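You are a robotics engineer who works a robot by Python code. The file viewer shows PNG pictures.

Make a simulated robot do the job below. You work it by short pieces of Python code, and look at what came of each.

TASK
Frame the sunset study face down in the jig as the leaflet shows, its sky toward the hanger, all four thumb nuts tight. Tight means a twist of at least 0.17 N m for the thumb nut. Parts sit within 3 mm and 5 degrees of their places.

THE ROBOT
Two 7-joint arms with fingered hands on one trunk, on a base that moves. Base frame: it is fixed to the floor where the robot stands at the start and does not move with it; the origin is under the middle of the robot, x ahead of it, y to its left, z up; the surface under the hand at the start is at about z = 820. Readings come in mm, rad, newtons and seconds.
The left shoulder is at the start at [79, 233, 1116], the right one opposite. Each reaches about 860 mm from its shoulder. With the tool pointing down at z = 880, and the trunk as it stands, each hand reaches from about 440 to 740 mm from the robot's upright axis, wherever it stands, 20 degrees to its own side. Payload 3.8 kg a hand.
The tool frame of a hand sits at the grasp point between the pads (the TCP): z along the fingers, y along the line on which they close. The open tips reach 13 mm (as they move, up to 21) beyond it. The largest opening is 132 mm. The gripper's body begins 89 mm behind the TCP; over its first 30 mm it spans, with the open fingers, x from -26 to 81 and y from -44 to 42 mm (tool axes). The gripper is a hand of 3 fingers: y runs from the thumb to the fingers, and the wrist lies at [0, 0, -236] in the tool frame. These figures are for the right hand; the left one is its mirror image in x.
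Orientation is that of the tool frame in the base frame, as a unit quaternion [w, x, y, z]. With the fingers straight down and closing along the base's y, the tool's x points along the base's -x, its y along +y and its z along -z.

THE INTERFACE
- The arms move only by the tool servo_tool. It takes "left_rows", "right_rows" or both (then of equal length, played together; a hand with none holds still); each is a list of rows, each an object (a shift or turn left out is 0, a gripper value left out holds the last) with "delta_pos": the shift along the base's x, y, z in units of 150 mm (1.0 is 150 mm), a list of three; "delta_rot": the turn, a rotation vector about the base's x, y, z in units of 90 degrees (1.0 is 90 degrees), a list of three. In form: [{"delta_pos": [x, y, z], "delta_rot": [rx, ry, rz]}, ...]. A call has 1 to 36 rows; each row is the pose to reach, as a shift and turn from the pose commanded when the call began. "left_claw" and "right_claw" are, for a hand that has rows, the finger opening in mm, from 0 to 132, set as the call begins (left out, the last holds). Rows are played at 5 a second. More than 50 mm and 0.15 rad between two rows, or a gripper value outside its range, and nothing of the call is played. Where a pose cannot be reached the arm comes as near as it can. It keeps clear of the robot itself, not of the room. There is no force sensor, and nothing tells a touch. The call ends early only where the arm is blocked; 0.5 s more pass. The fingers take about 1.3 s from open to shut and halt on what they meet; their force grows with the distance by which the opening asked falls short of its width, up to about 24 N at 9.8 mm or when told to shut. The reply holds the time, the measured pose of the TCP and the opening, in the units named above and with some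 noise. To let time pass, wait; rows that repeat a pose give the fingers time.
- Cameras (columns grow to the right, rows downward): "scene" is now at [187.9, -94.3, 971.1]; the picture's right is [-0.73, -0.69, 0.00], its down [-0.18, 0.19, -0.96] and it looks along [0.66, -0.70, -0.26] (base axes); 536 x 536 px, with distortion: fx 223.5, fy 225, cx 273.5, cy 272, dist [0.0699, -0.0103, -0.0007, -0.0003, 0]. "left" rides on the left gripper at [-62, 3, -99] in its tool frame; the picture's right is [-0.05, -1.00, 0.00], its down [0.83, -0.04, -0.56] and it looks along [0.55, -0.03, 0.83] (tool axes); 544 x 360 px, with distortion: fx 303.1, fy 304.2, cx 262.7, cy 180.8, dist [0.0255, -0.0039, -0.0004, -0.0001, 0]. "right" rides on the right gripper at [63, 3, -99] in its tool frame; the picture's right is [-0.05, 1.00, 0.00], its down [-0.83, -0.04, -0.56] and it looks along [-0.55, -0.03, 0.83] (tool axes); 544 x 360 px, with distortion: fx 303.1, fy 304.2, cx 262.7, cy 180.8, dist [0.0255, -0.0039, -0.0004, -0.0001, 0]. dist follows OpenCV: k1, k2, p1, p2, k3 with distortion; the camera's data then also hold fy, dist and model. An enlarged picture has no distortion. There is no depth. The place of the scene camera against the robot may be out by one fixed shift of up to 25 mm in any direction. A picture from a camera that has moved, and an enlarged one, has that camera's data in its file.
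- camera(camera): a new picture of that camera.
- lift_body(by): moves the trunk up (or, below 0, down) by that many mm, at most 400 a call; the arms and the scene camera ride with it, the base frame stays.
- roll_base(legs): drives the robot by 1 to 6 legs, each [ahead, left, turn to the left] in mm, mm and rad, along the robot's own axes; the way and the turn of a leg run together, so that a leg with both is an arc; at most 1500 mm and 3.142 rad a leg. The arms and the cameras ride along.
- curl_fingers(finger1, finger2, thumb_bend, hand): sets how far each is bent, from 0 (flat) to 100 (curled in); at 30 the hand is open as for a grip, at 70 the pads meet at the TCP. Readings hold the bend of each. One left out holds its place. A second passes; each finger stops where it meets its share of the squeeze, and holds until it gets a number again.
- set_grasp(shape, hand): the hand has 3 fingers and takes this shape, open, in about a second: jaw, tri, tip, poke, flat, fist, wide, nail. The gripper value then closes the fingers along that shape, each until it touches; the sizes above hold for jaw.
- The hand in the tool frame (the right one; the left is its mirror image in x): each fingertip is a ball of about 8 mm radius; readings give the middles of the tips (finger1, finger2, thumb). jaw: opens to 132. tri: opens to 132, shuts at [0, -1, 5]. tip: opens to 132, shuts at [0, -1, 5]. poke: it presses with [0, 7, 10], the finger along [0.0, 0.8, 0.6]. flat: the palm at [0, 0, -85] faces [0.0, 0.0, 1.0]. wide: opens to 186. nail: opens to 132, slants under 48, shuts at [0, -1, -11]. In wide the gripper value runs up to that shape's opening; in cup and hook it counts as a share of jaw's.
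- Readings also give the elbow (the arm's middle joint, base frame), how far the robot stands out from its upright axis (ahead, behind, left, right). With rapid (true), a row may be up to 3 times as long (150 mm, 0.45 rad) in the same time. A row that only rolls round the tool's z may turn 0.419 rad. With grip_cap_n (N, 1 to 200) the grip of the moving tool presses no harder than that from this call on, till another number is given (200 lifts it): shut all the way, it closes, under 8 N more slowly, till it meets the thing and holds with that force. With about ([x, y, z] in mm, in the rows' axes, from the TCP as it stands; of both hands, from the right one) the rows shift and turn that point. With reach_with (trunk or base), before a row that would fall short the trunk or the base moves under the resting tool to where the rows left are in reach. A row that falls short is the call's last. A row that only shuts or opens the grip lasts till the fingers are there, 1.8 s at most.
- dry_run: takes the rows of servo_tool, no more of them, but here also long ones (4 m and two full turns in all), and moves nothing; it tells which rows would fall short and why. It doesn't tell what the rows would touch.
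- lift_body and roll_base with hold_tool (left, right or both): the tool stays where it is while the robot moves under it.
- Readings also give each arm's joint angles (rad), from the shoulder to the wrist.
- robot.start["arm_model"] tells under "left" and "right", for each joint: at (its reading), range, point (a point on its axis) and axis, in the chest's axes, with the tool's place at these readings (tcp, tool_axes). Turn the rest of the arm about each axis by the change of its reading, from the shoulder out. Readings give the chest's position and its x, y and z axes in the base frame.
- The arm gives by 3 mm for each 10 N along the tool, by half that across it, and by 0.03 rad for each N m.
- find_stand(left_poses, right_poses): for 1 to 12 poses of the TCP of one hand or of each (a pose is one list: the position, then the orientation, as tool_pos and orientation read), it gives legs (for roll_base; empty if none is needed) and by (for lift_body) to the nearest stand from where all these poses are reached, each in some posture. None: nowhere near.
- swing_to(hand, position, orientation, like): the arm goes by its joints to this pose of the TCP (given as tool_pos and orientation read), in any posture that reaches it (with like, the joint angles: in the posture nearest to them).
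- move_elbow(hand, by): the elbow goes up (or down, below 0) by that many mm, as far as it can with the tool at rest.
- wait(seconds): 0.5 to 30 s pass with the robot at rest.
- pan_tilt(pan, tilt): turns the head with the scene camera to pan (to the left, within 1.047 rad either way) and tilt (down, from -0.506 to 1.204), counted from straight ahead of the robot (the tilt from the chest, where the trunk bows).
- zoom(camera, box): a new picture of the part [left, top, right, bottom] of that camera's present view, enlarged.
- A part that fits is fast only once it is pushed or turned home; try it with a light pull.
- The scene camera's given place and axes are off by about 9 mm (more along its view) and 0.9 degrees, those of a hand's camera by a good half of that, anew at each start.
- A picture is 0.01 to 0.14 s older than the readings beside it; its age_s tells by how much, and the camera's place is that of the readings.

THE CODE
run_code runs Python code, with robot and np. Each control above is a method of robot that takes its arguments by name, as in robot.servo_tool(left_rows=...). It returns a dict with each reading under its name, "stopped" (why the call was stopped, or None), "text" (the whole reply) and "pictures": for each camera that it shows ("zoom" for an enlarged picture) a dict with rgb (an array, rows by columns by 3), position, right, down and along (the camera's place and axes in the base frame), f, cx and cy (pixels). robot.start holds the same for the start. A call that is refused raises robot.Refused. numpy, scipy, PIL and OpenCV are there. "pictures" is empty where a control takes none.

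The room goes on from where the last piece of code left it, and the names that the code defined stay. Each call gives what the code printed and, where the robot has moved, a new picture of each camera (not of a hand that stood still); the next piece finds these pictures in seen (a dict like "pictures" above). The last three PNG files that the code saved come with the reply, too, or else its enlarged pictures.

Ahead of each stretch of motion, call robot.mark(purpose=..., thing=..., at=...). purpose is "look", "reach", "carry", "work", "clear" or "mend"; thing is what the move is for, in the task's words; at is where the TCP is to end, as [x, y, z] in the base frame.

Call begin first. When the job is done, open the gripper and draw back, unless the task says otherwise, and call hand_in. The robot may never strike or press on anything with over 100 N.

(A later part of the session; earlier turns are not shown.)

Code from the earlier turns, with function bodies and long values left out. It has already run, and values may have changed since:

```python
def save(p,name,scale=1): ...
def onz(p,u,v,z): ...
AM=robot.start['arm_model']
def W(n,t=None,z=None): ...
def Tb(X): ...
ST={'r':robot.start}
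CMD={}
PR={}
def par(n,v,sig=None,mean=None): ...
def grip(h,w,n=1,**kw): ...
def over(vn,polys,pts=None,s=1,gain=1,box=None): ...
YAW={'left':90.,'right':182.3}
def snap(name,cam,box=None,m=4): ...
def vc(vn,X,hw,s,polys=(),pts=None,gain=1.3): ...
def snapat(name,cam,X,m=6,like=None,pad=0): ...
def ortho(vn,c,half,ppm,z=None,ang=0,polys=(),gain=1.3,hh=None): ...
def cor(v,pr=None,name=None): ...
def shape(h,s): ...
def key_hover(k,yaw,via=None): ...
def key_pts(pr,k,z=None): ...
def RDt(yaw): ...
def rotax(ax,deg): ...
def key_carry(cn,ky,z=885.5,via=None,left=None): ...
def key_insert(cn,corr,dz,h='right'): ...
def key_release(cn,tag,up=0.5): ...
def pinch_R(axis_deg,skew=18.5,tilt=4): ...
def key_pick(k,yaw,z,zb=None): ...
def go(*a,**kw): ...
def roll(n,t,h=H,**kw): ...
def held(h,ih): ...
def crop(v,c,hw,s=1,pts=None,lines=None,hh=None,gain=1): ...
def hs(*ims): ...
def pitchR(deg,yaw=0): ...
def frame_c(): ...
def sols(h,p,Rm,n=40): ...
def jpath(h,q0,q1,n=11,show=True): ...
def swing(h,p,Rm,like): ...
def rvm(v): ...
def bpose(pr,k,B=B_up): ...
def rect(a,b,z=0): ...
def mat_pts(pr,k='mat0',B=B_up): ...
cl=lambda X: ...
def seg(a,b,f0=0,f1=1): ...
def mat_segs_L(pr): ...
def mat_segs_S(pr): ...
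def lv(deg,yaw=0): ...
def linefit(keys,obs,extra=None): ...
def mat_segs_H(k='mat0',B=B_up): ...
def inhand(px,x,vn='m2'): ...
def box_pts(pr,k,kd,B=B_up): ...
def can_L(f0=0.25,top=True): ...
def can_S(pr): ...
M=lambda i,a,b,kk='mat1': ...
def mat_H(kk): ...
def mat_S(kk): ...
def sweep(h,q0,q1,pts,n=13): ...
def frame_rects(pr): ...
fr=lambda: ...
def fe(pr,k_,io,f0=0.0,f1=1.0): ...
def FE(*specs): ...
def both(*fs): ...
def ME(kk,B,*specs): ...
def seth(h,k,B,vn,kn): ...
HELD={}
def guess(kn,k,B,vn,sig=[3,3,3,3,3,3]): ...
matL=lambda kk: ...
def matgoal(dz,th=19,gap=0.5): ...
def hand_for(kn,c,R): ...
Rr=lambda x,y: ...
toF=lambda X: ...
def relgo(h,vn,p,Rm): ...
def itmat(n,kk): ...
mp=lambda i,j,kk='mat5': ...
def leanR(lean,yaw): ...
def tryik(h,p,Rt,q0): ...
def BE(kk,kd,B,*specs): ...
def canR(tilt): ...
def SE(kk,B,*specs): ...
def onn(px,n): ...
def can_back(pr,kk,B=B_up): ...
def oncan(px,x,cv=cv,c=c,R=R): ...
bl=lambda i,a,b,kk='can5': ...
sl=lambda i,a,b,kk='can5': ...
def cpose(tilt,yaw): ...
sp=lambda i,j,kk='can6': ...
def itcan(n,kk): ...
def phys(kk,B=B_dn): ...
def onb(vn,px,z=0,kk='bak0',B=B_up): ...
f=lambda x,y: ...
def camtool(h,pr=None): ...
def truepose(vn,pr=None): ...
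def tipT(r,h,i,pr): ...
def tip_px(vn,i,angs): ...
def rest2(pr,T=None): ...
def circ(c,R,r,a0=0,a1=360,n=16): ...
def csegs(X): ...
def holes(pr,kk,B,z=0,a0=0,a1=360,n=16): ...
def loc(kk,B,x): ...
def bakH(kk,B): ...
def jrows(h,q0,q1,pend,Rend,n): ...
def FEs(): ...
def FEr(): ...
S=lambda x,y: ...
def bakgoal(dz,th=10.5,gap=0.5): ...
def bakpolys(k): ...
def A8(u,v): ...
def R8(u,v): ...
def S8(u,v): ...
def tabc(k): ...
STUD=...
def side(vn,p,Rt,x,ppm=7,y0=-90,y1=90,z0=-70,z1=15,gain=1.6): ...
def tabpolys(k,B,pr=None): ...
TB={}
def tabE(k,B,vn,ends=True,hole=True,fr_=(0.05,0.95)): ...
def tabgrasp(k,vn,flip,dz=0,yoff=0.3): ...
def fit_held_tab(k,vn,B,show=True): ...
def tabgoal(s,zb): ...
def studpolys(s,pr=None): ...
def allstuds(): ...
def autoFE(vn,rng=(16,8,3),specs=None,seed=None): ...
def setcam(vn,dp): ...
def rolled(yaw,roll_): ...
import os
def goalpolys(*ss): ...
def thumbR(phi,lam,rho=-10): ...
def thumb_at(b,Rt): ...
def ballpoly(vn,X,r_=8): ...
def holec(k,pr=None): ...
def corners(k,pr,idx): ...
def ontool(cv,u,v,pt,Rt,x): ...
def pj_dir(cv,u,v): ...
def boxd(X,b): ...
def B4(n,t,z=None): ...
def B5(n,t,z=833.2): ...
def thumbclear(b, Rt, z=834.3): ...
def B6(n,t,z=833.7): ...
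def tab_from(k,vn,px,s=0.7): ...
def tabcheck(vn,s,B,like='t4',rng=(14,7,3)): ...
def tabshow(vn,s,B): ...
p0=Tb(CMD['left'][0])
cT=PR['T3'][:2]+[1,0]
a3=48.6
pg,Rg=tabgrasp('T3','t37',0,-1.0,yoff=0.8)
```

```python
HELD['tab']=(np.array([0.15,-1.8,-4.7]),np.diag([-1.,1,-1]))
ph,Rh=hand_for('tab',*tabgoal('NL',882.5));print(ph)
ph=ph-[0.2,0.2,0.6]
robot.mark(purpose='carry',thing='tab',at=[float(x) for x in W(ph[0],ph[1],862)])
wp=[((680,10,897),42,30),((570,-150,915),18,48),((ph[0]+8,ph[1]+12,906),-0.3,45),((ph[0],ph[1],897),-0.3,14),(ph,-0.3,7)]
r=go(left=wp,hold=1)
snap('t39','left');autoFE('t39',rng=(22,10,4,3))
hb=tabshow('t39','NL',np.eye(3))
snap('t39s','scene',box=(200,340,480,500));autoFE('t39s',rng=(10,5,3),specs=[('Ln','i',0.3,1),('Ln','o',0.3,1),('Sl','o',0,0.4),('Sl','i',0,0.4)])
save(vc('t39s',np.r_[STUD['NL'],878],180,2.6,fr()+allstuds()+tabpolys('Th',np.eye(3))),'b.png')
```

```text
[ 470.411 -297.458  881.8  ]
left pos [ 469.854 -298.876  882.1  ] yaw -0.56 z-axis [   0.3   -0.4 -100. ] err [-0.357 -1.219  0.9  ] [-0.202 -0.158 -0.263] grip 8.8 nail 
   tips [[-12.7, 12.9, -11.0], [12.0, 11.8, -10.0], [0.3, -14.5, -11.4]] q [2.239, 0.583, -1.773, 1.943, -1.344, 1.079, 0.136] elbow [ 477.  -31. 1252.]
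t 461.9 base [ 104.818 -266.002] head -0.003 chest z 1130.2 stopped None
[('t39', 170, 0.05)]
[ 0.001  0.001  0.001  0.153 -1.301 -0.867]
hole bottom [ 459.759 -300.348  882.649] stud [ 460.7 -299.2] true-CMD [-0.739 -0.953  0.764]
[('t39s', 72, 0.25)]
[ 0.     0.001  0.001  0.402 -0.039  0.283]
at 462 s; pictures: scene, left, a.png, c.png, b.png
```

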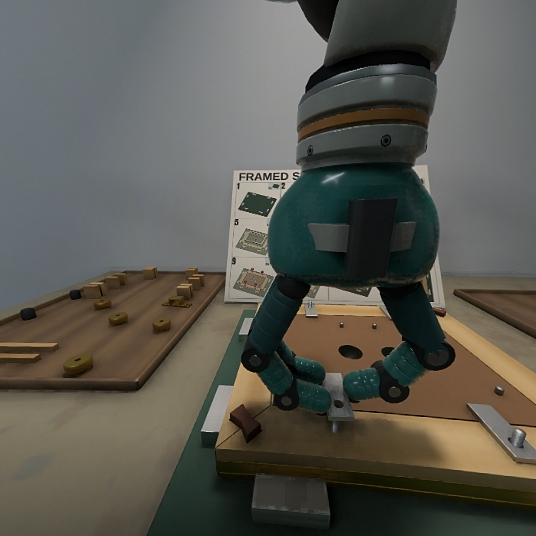

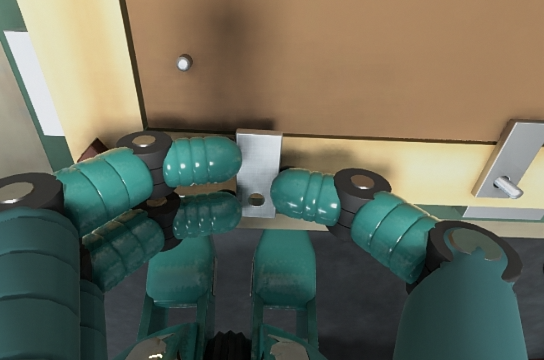

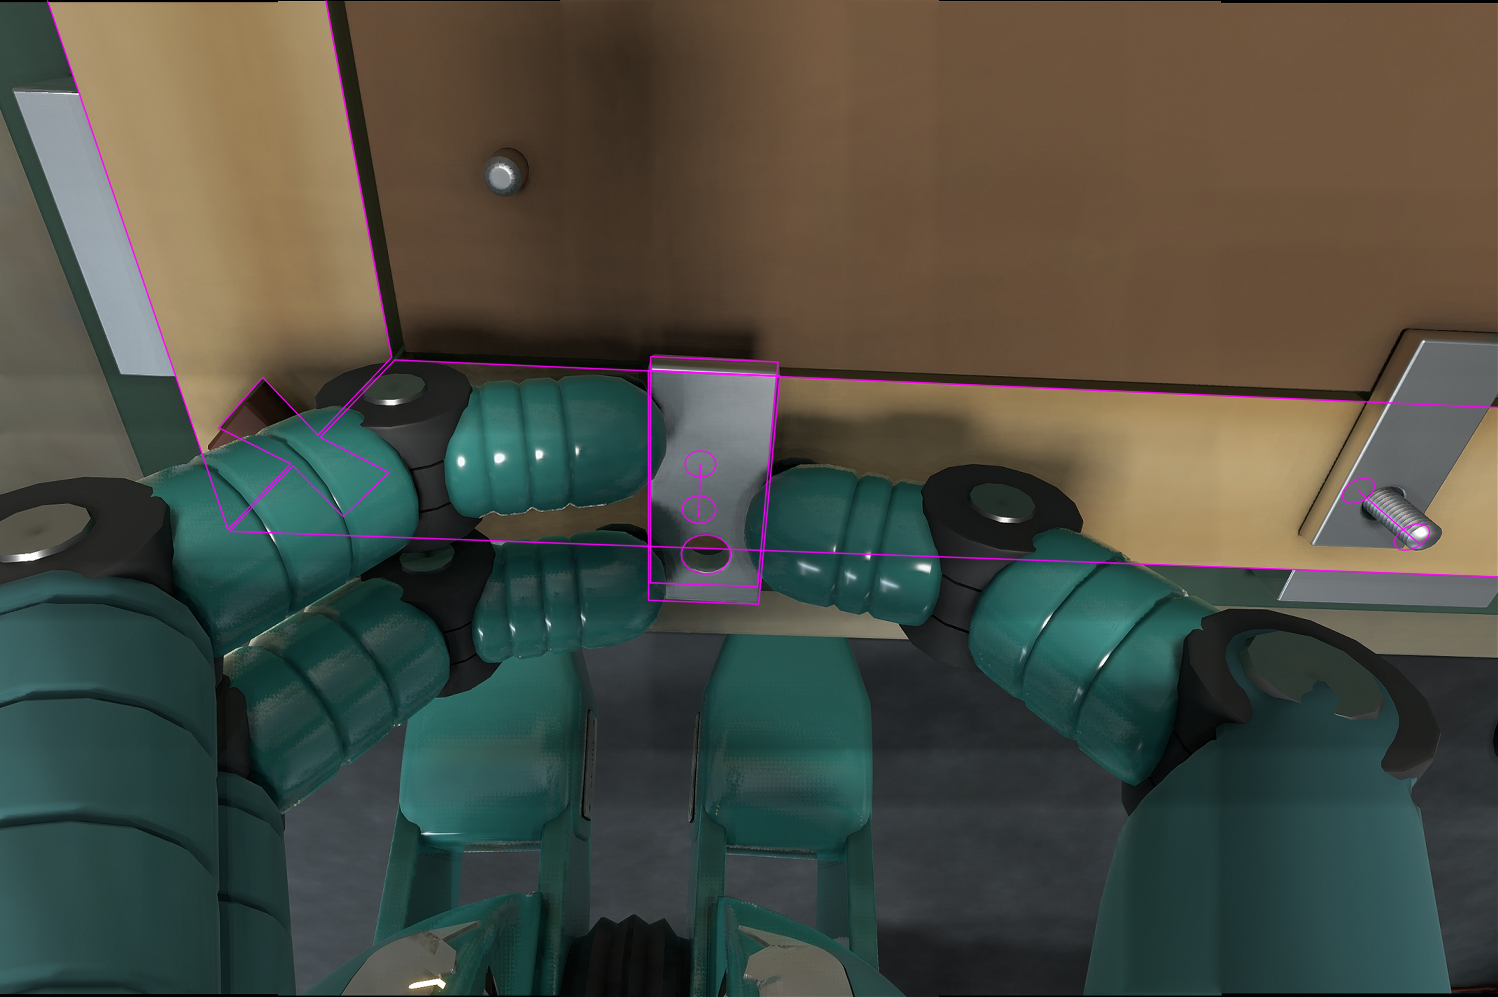

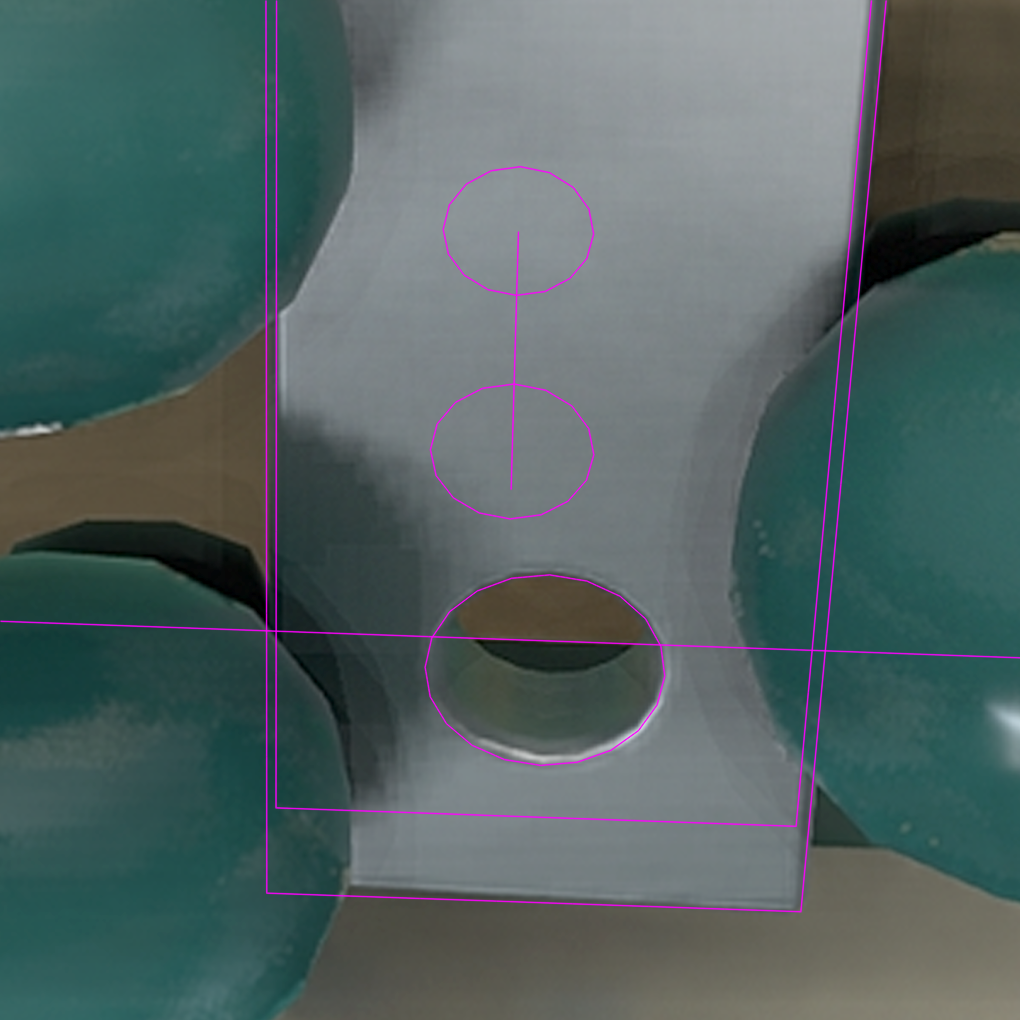

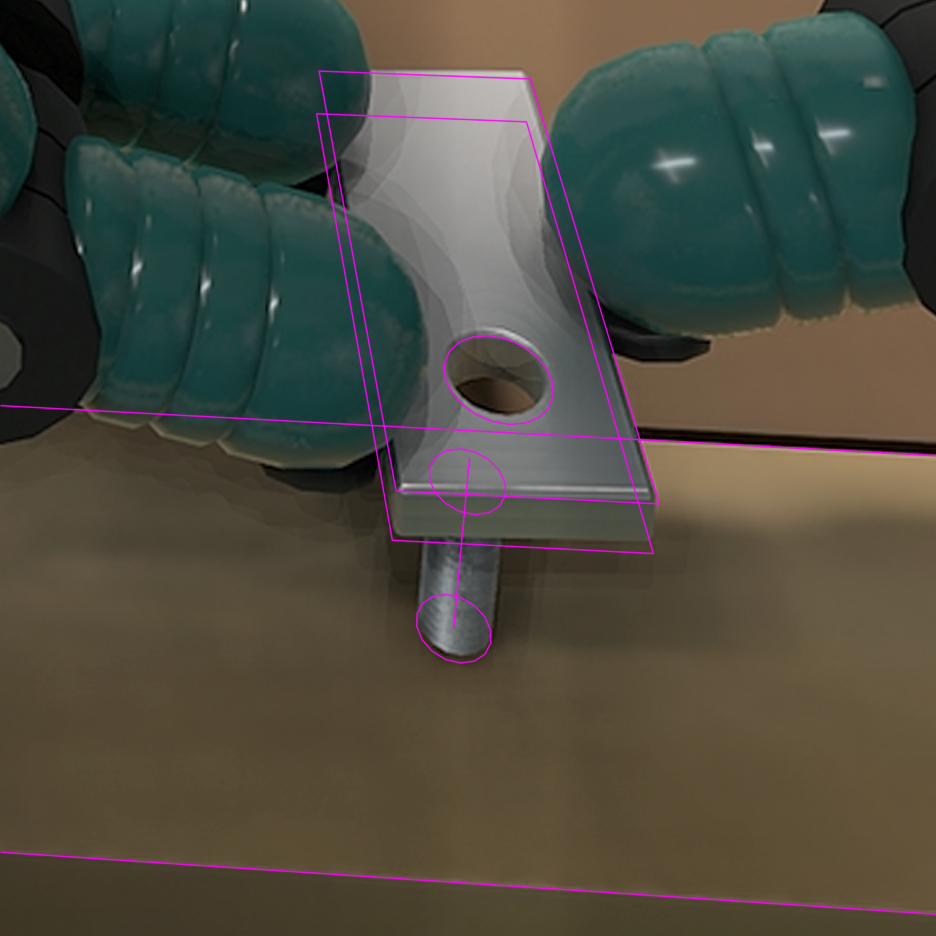

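```python
p0=Tb(CMD['left'][0])
r=go(left=[(p0+[0.55,0.7,-2],None,1.5),(p0+[0.55,0.7,-7.5],None,2)])
hb=tabcheck('t40','NL',np.eye(3),'t39',rng=(18,8,3));os.remove('a.png')
```

```text
left pos [ 468.914 -295.907  874.2  ] yaw -0.34 z-axis [   0.3   -0.4 -100. ] err [-1.846  1.051  0.5  ] [-0.202 -0.158 -0.039] grip 8.8 nail 
   tips [[-12.7, 12.9, -11.0], [12.0, 11.8, -10.0], [0.3, -14.5, -11.4]] q [2.227, 0.579, -1.784, 1.941, -1.36, 1.07, 0.14] elbow [ 481.  -30. 1249.]
t 463.2 base [ 104.818 -266.002] head -0.003 chest z 1130.2 stopped None
[('t40', 154, 0.03)]
[ 0.001  0.002  0.002  0.127 -0.61  -1.304]
hole bottom [ 460.518 -299.263  875.634] stud [ 460.7 -299.2] true-CMD [-0.532 -0.561  1.242]
at 463 s; pictures: scene, left, c.png
```

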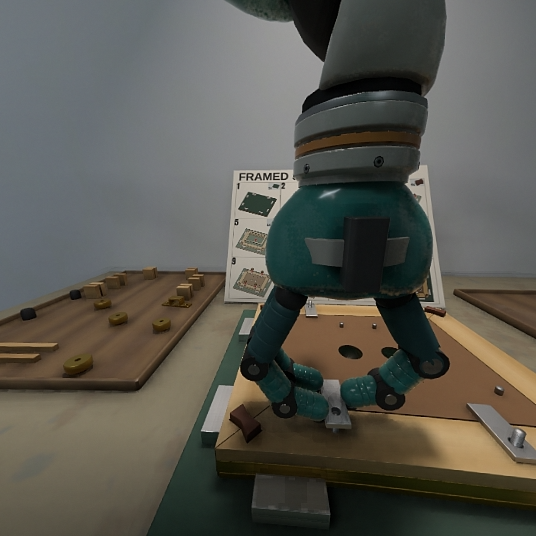

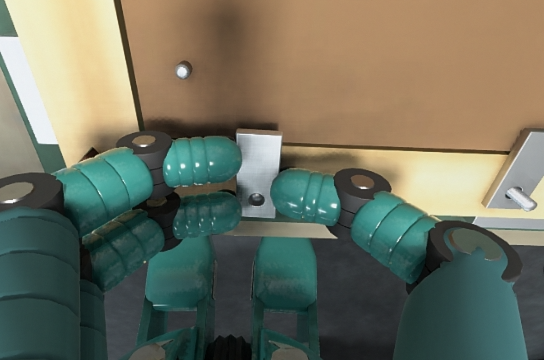

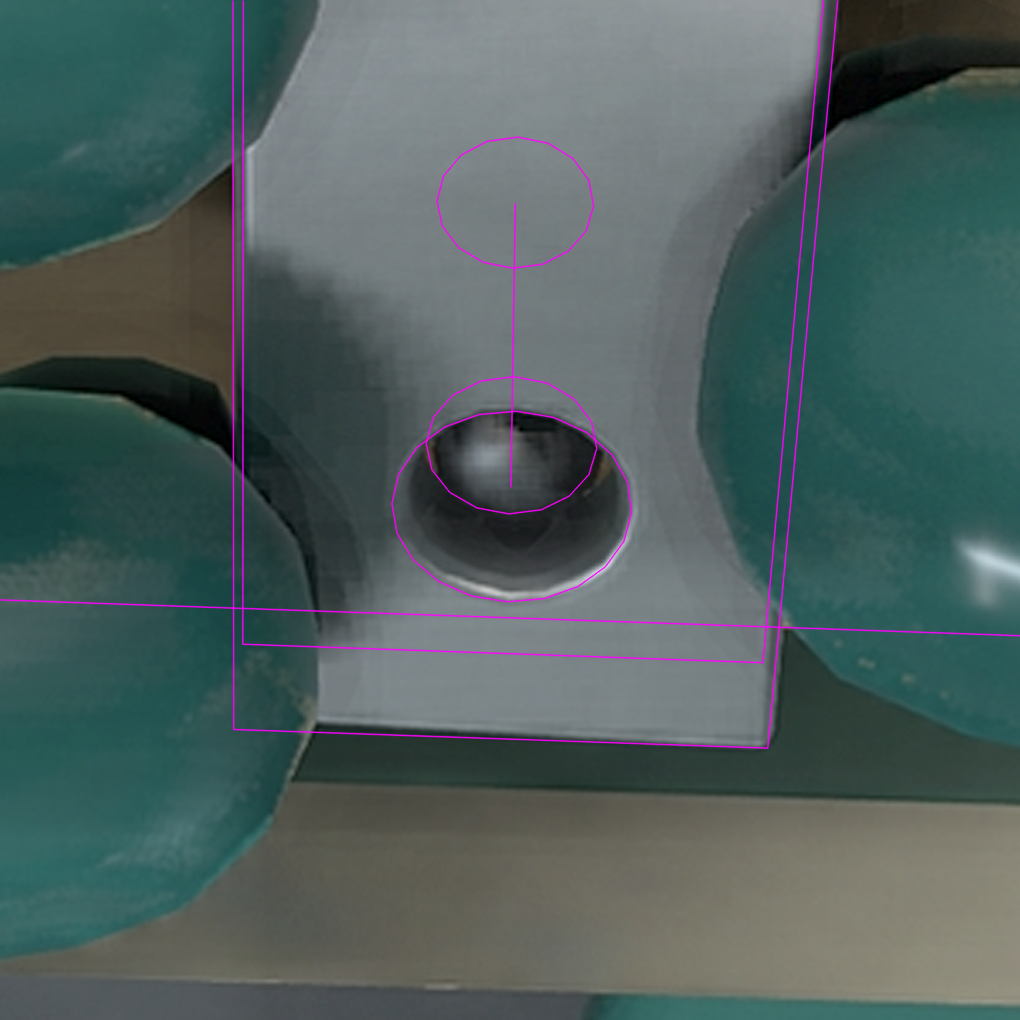

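```python
p0=Tb(CMD['left'][0])
r=go(left=[(p0+[0.1,0,-3],None,2.5),(np.r_[p0[:2]+[0.1,0],861.5],None,3)])
snap('t41','left',box=(200,100,320,240))
ok=abs(r['left_tool_pos'][2]-862.5)<2.5
if ok:
    robot.mark(purpose='clear',thing='tab',at=[float(x) for x in W(p0[0],p0[1],905)])
    r=grip('left',22,1)
    r=go(left=[(np.r_[p0[:2],905],None,14)]);YAW['left']=-0.3
    snap('t42','left');PR['v_t42']=PR['v_t39'].copy();autoFE('t42',rng=(18,8,3))
    save(vc('t42',np.r_[STUD['NL']+[9,0],868],180,2.6,allstuds()+goalpolys('NL')),'b.png')
    snap('t42s','scene',box=(190,280,536,500));autoFE('t42s',rng=(10,5,3))
    save(over('t42s',fr()+allstuds()+goalpolys(*STUD),s=1.1,gain=1.4),'a.png')
```

```text
left pos [ 471.365 -298.341  862.9  ] yaw -0.34 z-axis [   0.3   -0.4 -100. ] err [ 0.504 -1.383  1.4  ] [-0.202 -0.158 -0.039] grip 8.8 nail 
   tips [[-12.7, 12.9, -11.0], [11.6, 11.3, -10.4], [0.3, -14.5, -11.4]] q [2.206, 0.565, -1.798, 1.934, -1.386, 1.056, 0.148] elbow [ 482.  -36. 1241.]
t 464.9 base [ 104.818 -266.002] head -0.003 chest z 1130.3 stopped None
left pos [ 470.107 -296.92   861.4  ] yaw -0.34 z-axis [   0.3   -0.4 -100. ] err [-0.753  0.037 -0.1  ] [-0.202 -0.158 -0.039] grip 20.7 nail 
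   tips [[-11.6, 18.8, -10.8], [12.1, 18.5, -10.6], [-1.3, -19.5, -11.9]] q [2.204, 0.565, -1.798, 1.934, -1.388, 1.054, 0.148] elbow [ 482.  -36. 1241.]
t 466.0 base [ 104.818 -266.002] head -0.003 chest z 1130.2 stopped None
left pos [ 470.894 -297.237  906.2  ] yaw -0.34 z-axis [   0.3   -0.5 -100. ] err [ 0.134 -0.279  1.2  ] [-0.314 -0.18  -0.039] grip 20.6 nail 
   tips [[-11.6, 18.8, -10.8], [12.1, 18.5, -10.6], [-1.3, -19.5, -11.9]] q [2.264, 0.618, -1.733, 1.95, -1.3, 1.124, 0.113] elbow [ 474.  -22. 1261.]
t 467.5 base [ 104.818 -266.002] head -0.003 chest z 1130.2 stopped None
[('t42', 172, 0.02)]
[ 0.001  0.002 -0.001  0.519 -1.348 -0.942]
[('t42s', 348, 0.23)]
[ 0.002 -0.     0.001  0.484  0.67  -0.049]
at 467 s; pictures: scene, left, b.png, a.png
```

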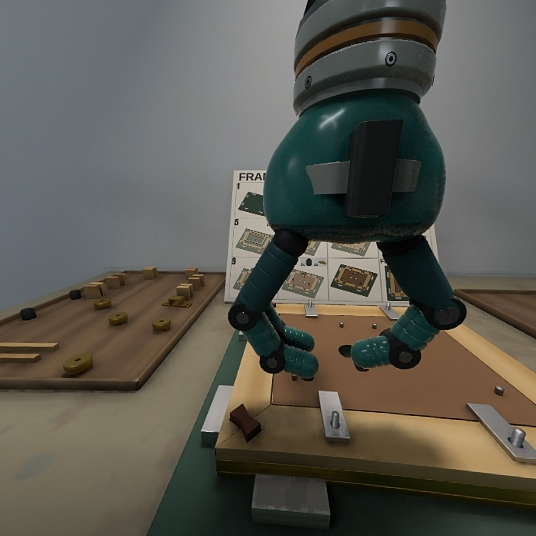

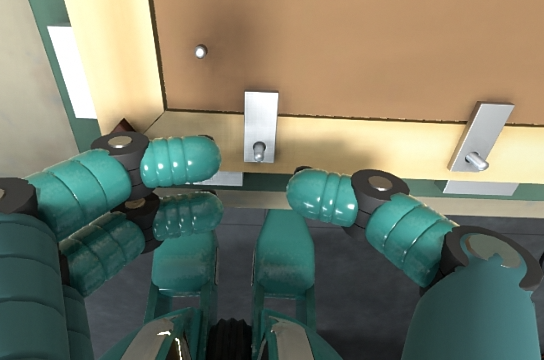

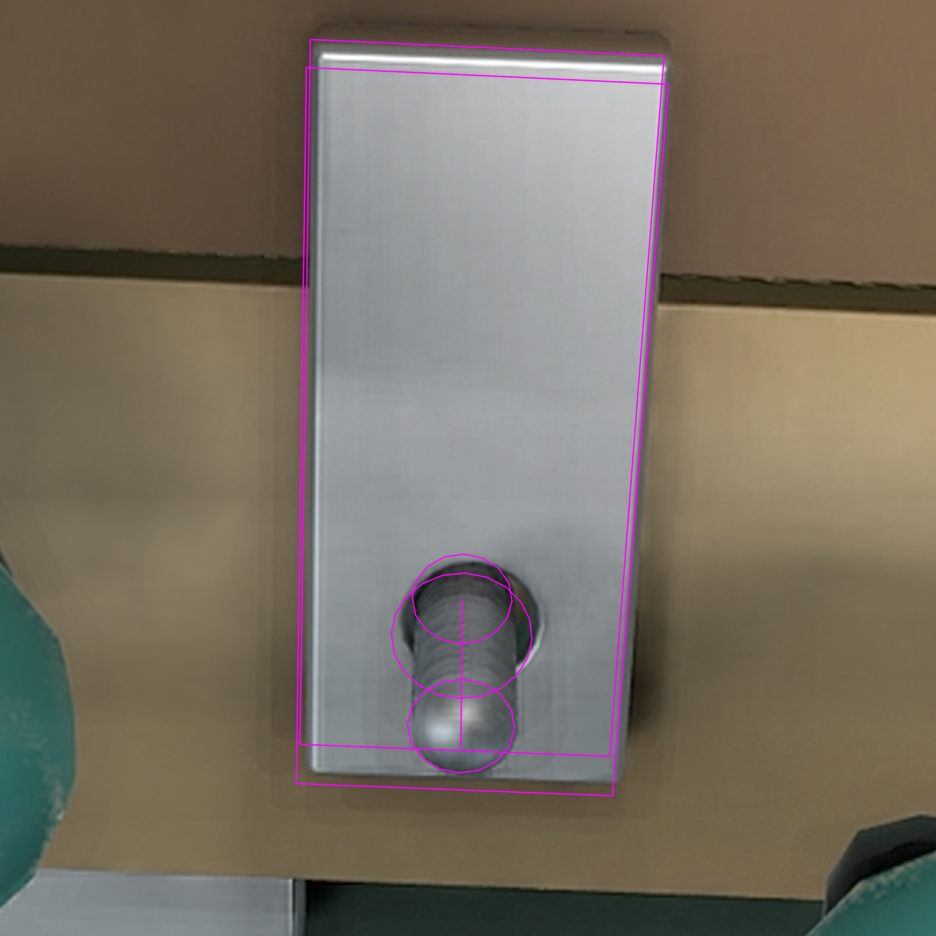

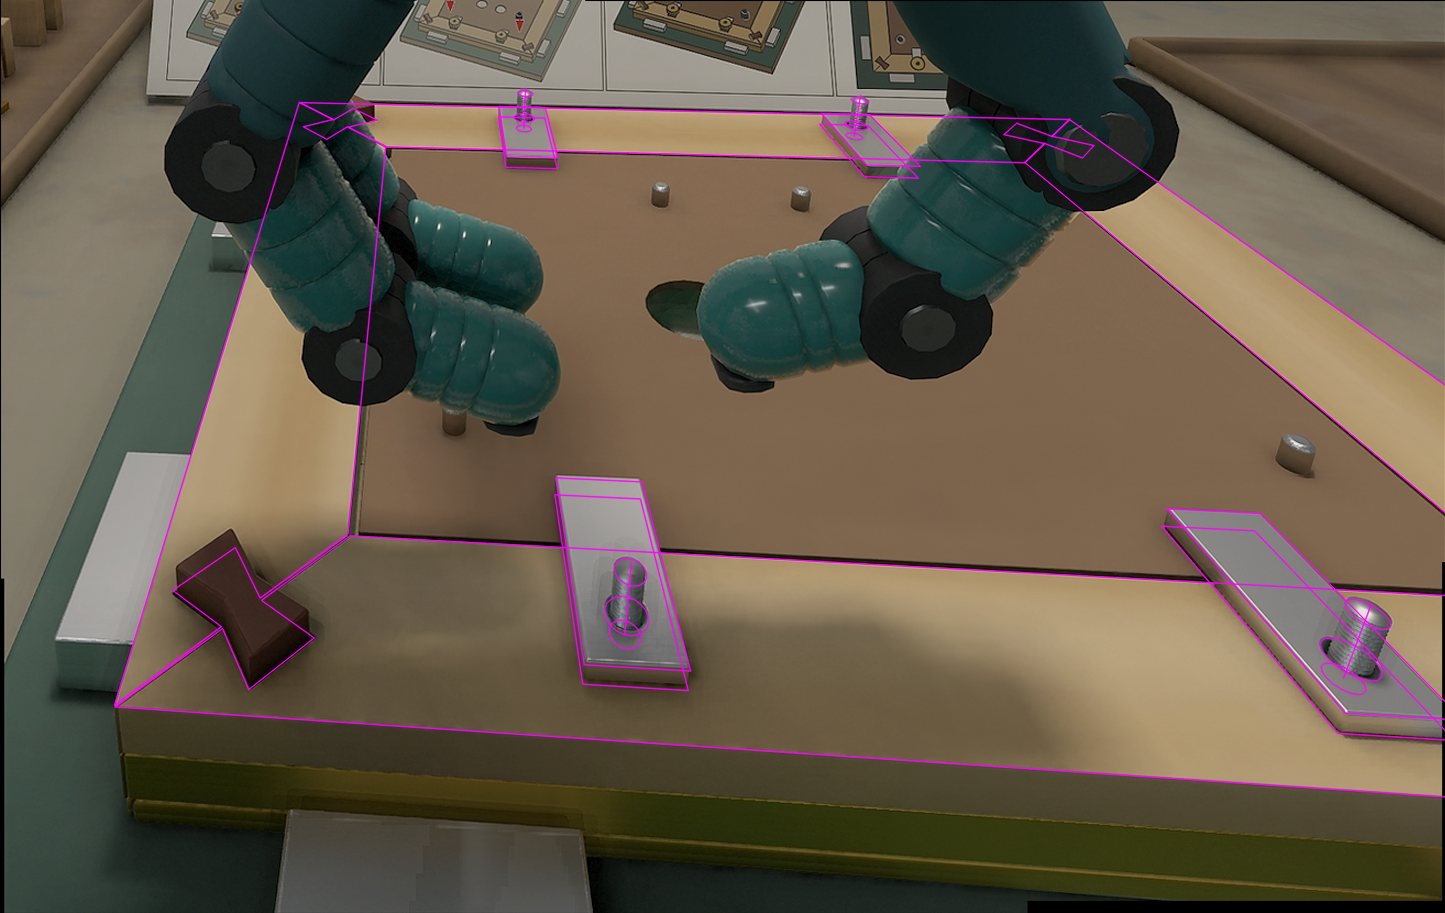

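```python
print(AM['left']['range']);print([l for l in ST['r']['text'].split('\n') if 'allow' in l], ST['r']['left_joint angles'])
a=ortho('t38',(600,-30,838.6),90,4,hh=90);b=ortho('t38',(600,-30,824.9),90,4,hh=90)
save(hs(a,b),'a.png')
v=snap('nAs','scene',box=(40,330,130,420),m=6);PR['v_nAs']=PR['v_t42s'].copy()
save(hs(over('nAs',[],s=1.5,gain=1.5),vc('t37',(716,82,835),200,2)),'b.png')
print(cor('t38')['position'])
for vn,uv in (('t37',(552,139)),('t37',(613,664)),('t37',(381,944)),('t37',(800,899))): print(onz(cor(vn),uv[0]/0.7,uv[1]/0.7,838.6))
```

```text
[[-1.15192, 2.96706], [-0.40143, 2.56563], [-2.56563, 2.56563], [0.03491, 2.51327], [-2.86234, 2.86234], [-2.00713, 2.00713], [-3.00197, 3.00197]]
["left joints allow a turn about the tool's z of: [3.142, -3.84]"] [2.264, 0.618, -1.733, 1.95, -1.3, 1.124, 0.113]
[744.929  84.861 962.941]
[715.318  80.263 838.6  ]
[660.939  10.715 838.6  ]
[554.122 -22.703 838.6  ]
[643.809 -70.274 838.6  ]
at 467 s; pictures: a.png, b.png
```

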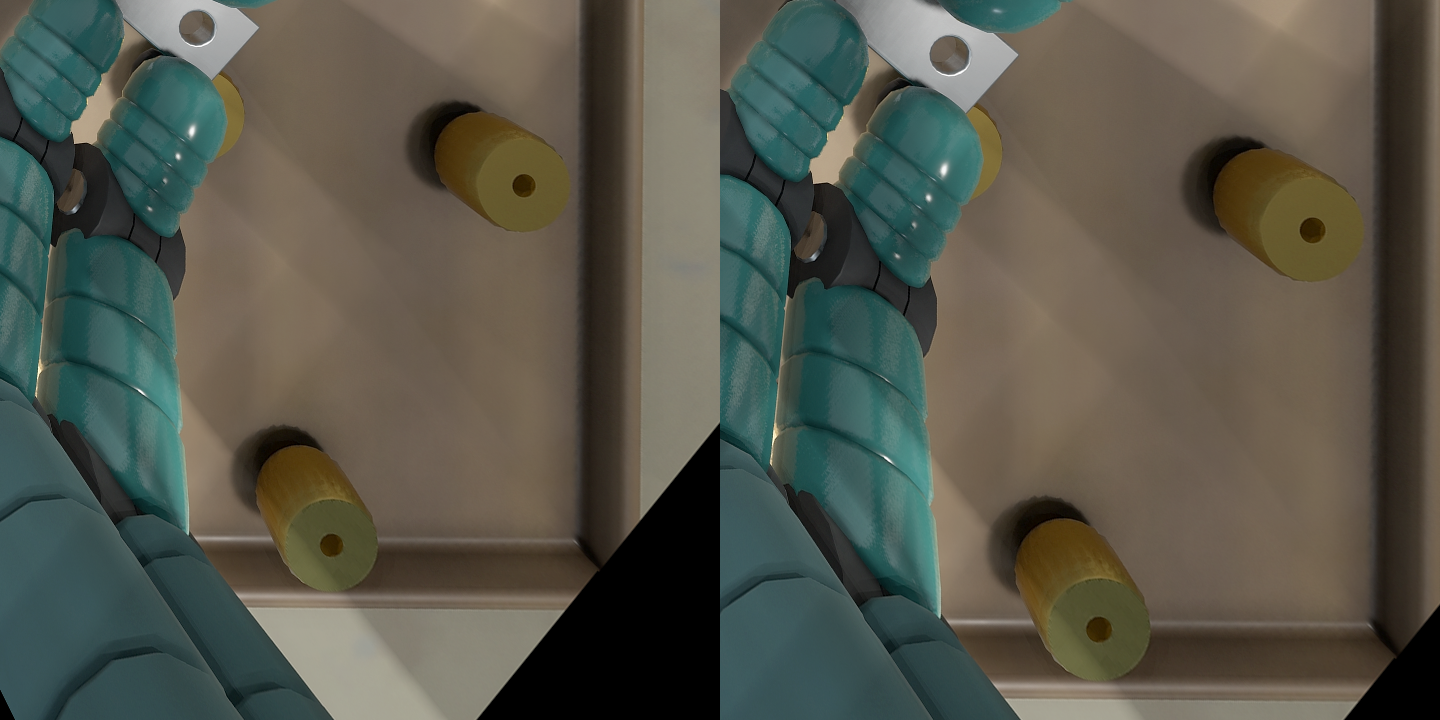

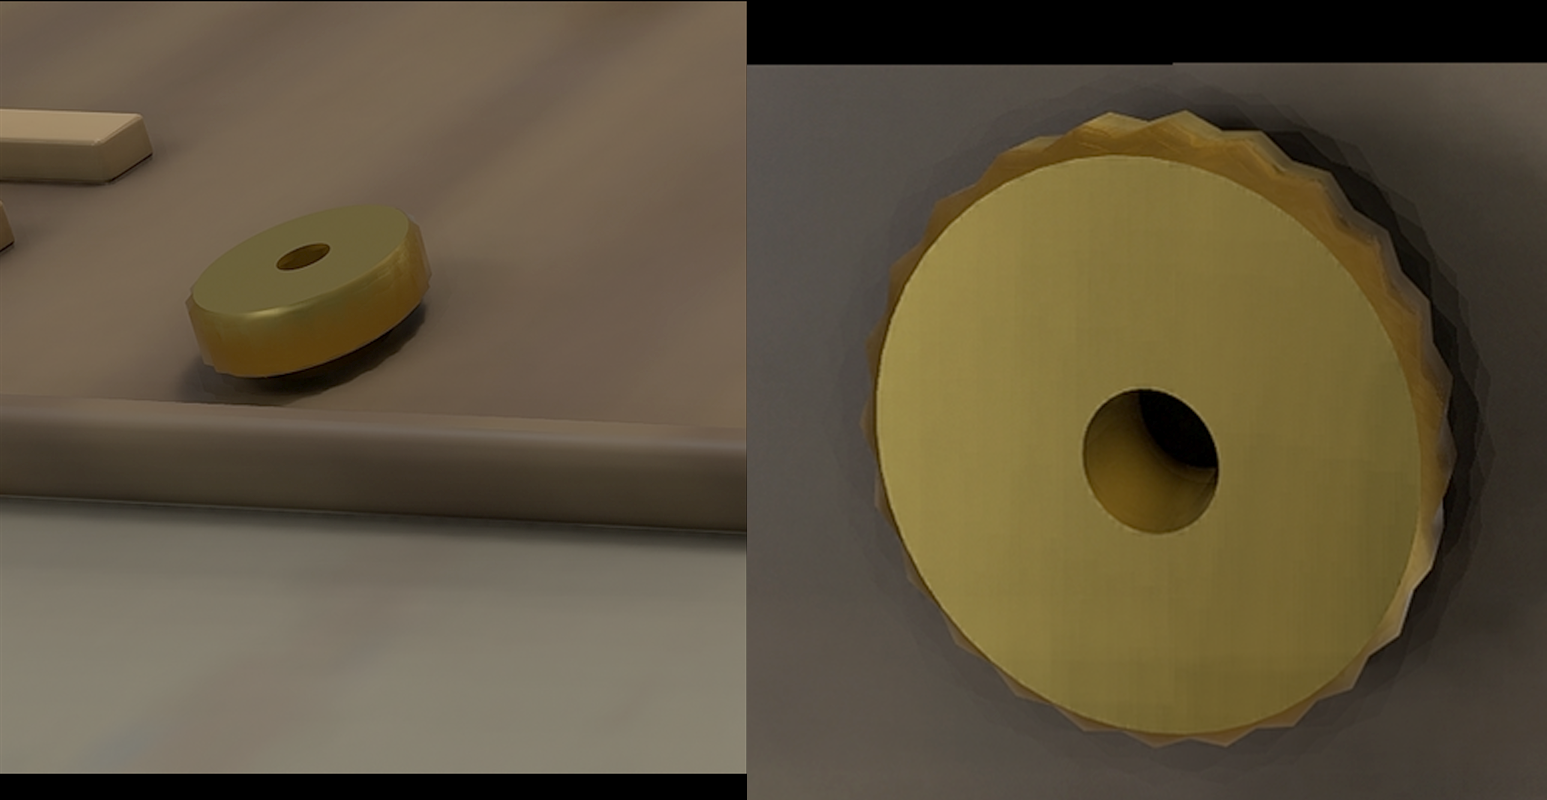

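```python
NUT={'A':np.array([555.5,-22.0]),'B':np.array([645.2,-69.6]),'C':np.array([662.3,11.3]),'D':np.array([716.5,81.2])}
def nutpolys(c,R=np.eye(3)):
    c=np.array(c,float);z=R[:,2]
    return [circ(c,R,11.5,n=32),circ(c,R,2.85),circ(c-1*z,R,12.4,n=32),circ(c-9*z,R,12.4,n=32),circ(c-13.8*z,R,7.5,n=24)]
yA=192;pA=np.r_[NUT['A'],0]-RDt(yA)@[0,1.5,0]
wp=[((500,-200,912),70,40),((pA[0]-5,pA[1]-15,895),175,30),((pA[0],pA[1],880),yA,14),((pA[0],pA[1],866),yA,9)]
go(left=wp,dry=True)
```

```text
28 rows; left hand would fall short: row 25, 26, 27, 28 (row 25: joint 7 at its end (1 is at the shoulder); short by 1.0 mm and 0.541 rad; another posture of the arm reaches the last pose; with reach_with the robot looks for a place from which the rows are in reach)
left fingertips at the last pose, as now bent (base frame): [[487.0, -253.0, 877.0], [511.0, -258.0, 877.0], [507.0, -217.0, 878.0]]
at 467 s; pictures: scene
```

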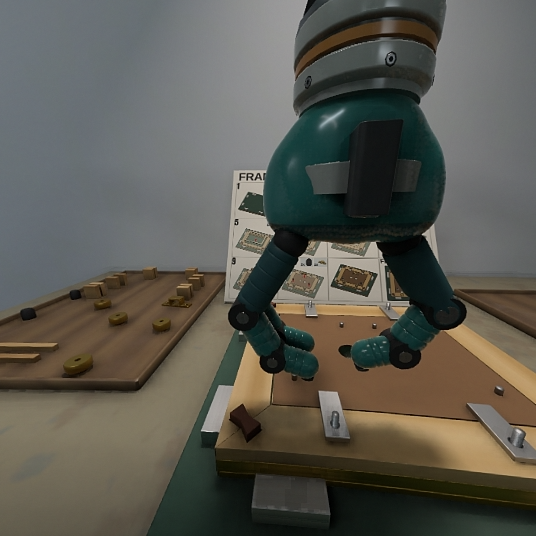

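```python
yA=-10;pA=np.r_[NUT['A'],0]-RDt(yA)@[0,1.5,0]
robot.mark(purpose='reach',thing='thumb nut',at=[float(x) for x in W(pA[0],pA[1],840))])
shape('left','tri')
wp=[((500,-200,915),-4,40),((pA[0]-5,pA[1]-18,900),yA,40),((pA[0],pA[1],882),yA,16),((pA[0],pA[1],866),yA,9)]
r=go(left=wp,lc=32,hold=1)
snap('u1','left')
pt,Rt=truepose('u1');tips=np.array(r['left_fingertips'])
pl=nutpolys(np.r_[NUT['A'],838.7])+[ballpoly('u1',pt+Rt@t_,8.3) for t_ in tips]
save(over('u1',pl,s=0.7),'a.png')
snapat('u1s','scene',[np.r_[NUT['A'],850]],m=6);PR['v_u1s']=PR['v_t42s'].copy();save(over('u1s',pl[:5],s=2,gain=1.5),'b.png')
```

```text
Traceback (most recent call last):
  File "code257", line 3
    robot.mark(purpose='reach',thing='thumb nut',at=[float(x) for x in W(pA[0],pA[1],840))])
                                                                                         ^
SyntaxError: closing parenthesis ')' does not match opening parenthesis '['
at 467 s; pictures: none, as the robot has not moved
```

```python
def mark(purpose,thing,p): robot.mark(purpose=purpose,thing=thing,at=[float(x) for x in W(*p)])
yA=-10;pA=np.r_[NUT['A'],0]-RDt(yA)@[0,1.5,0]
mark('reach','thumb nut',(pA[0],pA[1],840))
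shape('left','tri')
wp=[((500,-200,915),-4,40),((pA[0]-5,pA[1]-18,900),yA,40),((pA[0],pA[1],882),yA,16),((pA[0],pA[1],866),yA,9)]
r=go(left=wp,lc=32,hold=1)
snap('u1','left')
pt,Rt=truepose('u1');tips=np.array(r['left_fingertips'])
pl=nutpolys(np.r_[NUT['A'],838.7])+[ballpoly('u1',pt+Rt@t_,8.3) for t_ in tips]
save(over('u1',pl,s=0.7),'a.png')
snapat('u1s','scene',[np.r_[NUT['A'],850]],m=6);PR['v_u1s']=PR['v_t42s'].copy();save(over('u1s',pl[:5],s=2,gain=1.5),'b.png')
```

```text
left pos [ 470.947 -297.106  906.1  ] yaw -0.34 z-axis [   0.3   -0.4 -100. ] err [ 0.187 -0.148  1.1  ] [-0.202 -0.158 -0.039] grip 128.1 tri 
   tips [[-11.9, 73.8, 5.0], [11.9, 72.9, 4.5], [-0.8, -72.8, 5.1]] q [2.264, 0.618, -1.733, 1.95, -1.3, 1.124, 0.113] elbow [ 474.  -22. 1261.]
t 468.4 base [ 104.818 -266.002] head -0.003 chest z 1130.2 stopped None
left pos [555.395 -24.226 867.6  ] yaw -9.90 z-axis [  -0.     0.2 -100. ] err [ 0.155 -0.749  1.6  ] [0.114 0.013 0.098] grip 32.4 tri 
   tips [[-11.7, 24.2, 4.6], [11.8, 24.0, 4.9], [0.5, -24.8, 4.4]] q [1.998, 1.328, -1.82, 2.004, -1.449, 1.155, -0.712] elbow [ 391.  197. 1219.]
t 471.1 base [ 104.818 -266.002] head -0.003 chest z 1130.2 stopped None
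at 471 s; pictures: scene, left, a.png, b.png
```

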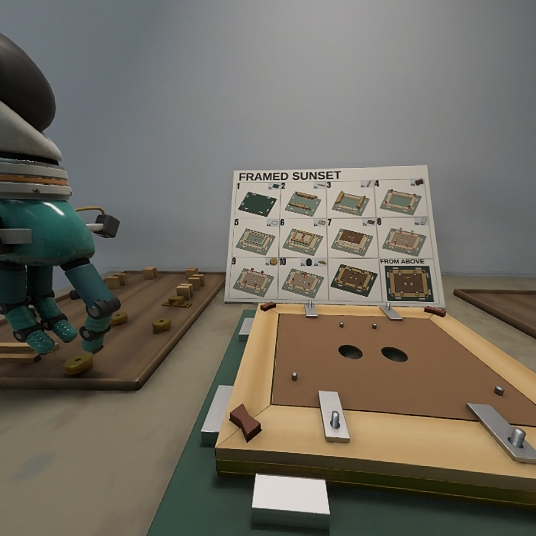

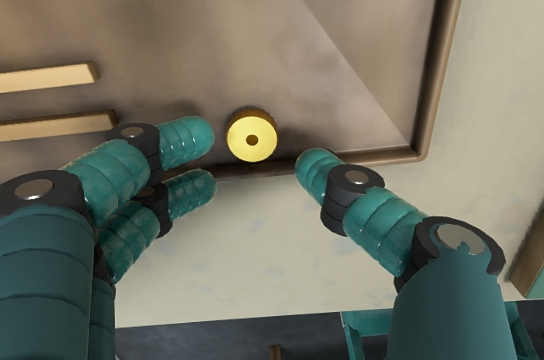

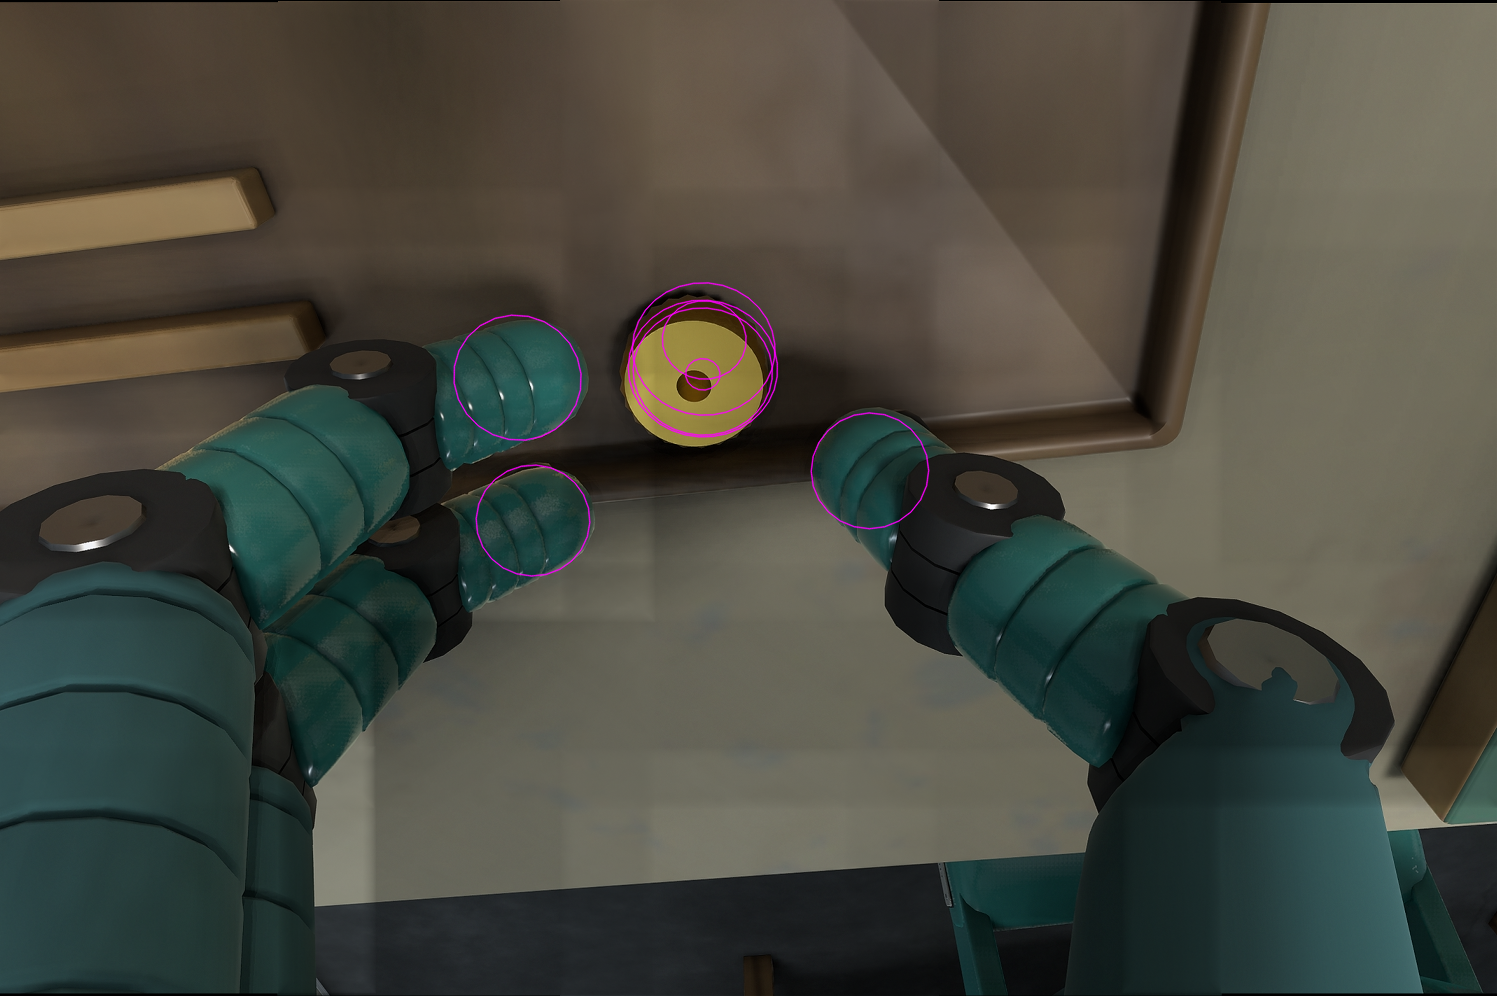

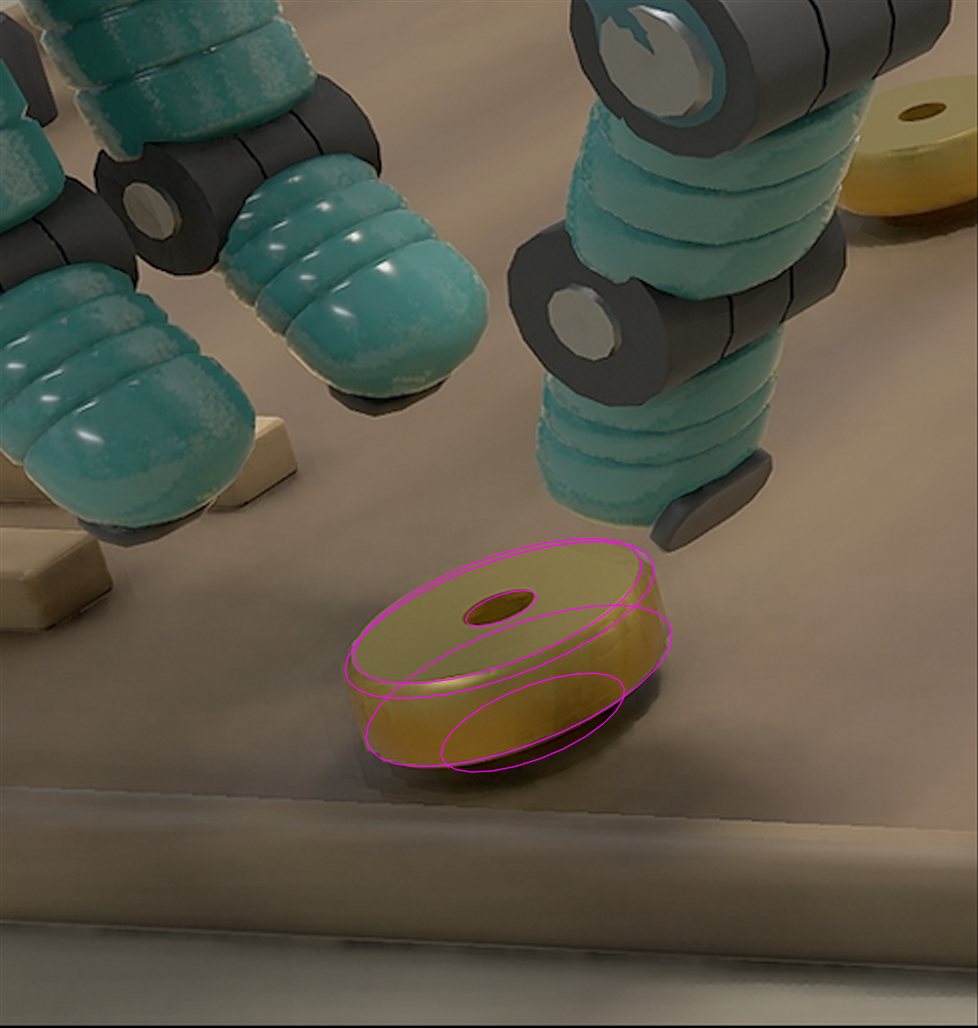

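```python
V0=np.array([0,0.001,0,0.3,-1.3,-1.0])
def nutE(k,a0=0,a1=360):
    def f(pr):
        c_,R_=bpose(pr,k,np.eye(3));return csegs(circ(c_,R_,pr['nutr'][0],a0,a1,n=18))+csegs(circ(c_,R_,pr['nutr'][1],n=6 if False else 12))
    return f
par('nutr',[11.5,2.85],[0.3,0.2])
def cam_to(vn,X,uv):
    """shift the camera so that X projects to uv, keeping its height"""
    cv=cor(vn);Y=onz(cv,uv[0],uv[1],X[2]);setcam(vn,np.array(X)-Y)
PR['v_u1']=V0.copy();cam_to('u1',np.r_[NUT['A'],838.7],(693.5/0.7,385.5/0.7));print(PR['v_u1'])
pt,Rt=truepose('u1');print(pt-Tb(CMD['left'][0]),Rt.T@(np.r_[NUT['A'],838.7]-pt))
cv=cor('u1');print('strip end',onz(cv,325/0.7,325/0.7,825),'rim',onz(cv,800/0.7,425/0.7,825),onz(cv,780/0.7,470/0.7,835))
save(vc('u1',np.r_[NUT['A'],838.7],150,3,nutpolys(np.r_[NUT['A'],838.7])),'a.png')
def nutgrasp(c,vn,yaw,below=3.6,yoff=1.5):
    Rm=RDt(yaw);return relgo('left',vn,np.r_[c[:2],c[2]-below+4.7]-Rm@[0,yoff,0],Rm)
pg,Rg=nutgrasp(np.r_[NUT['A'],838.7],'u1',yA);print(pg)
```

```text
[ 0.     0.001  0.     1.369 -1.726 -1.281]
[0.528 0.413 1.916] [ 0.437  0.988 29.216]
strip end [568.612  42.213 825.   ] rim [538.175 -39.606 825.   ] [534.872 -34.923 835.   ]
[554.711 -23.89  837.884]
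at 471 s; pictures: a.png
```

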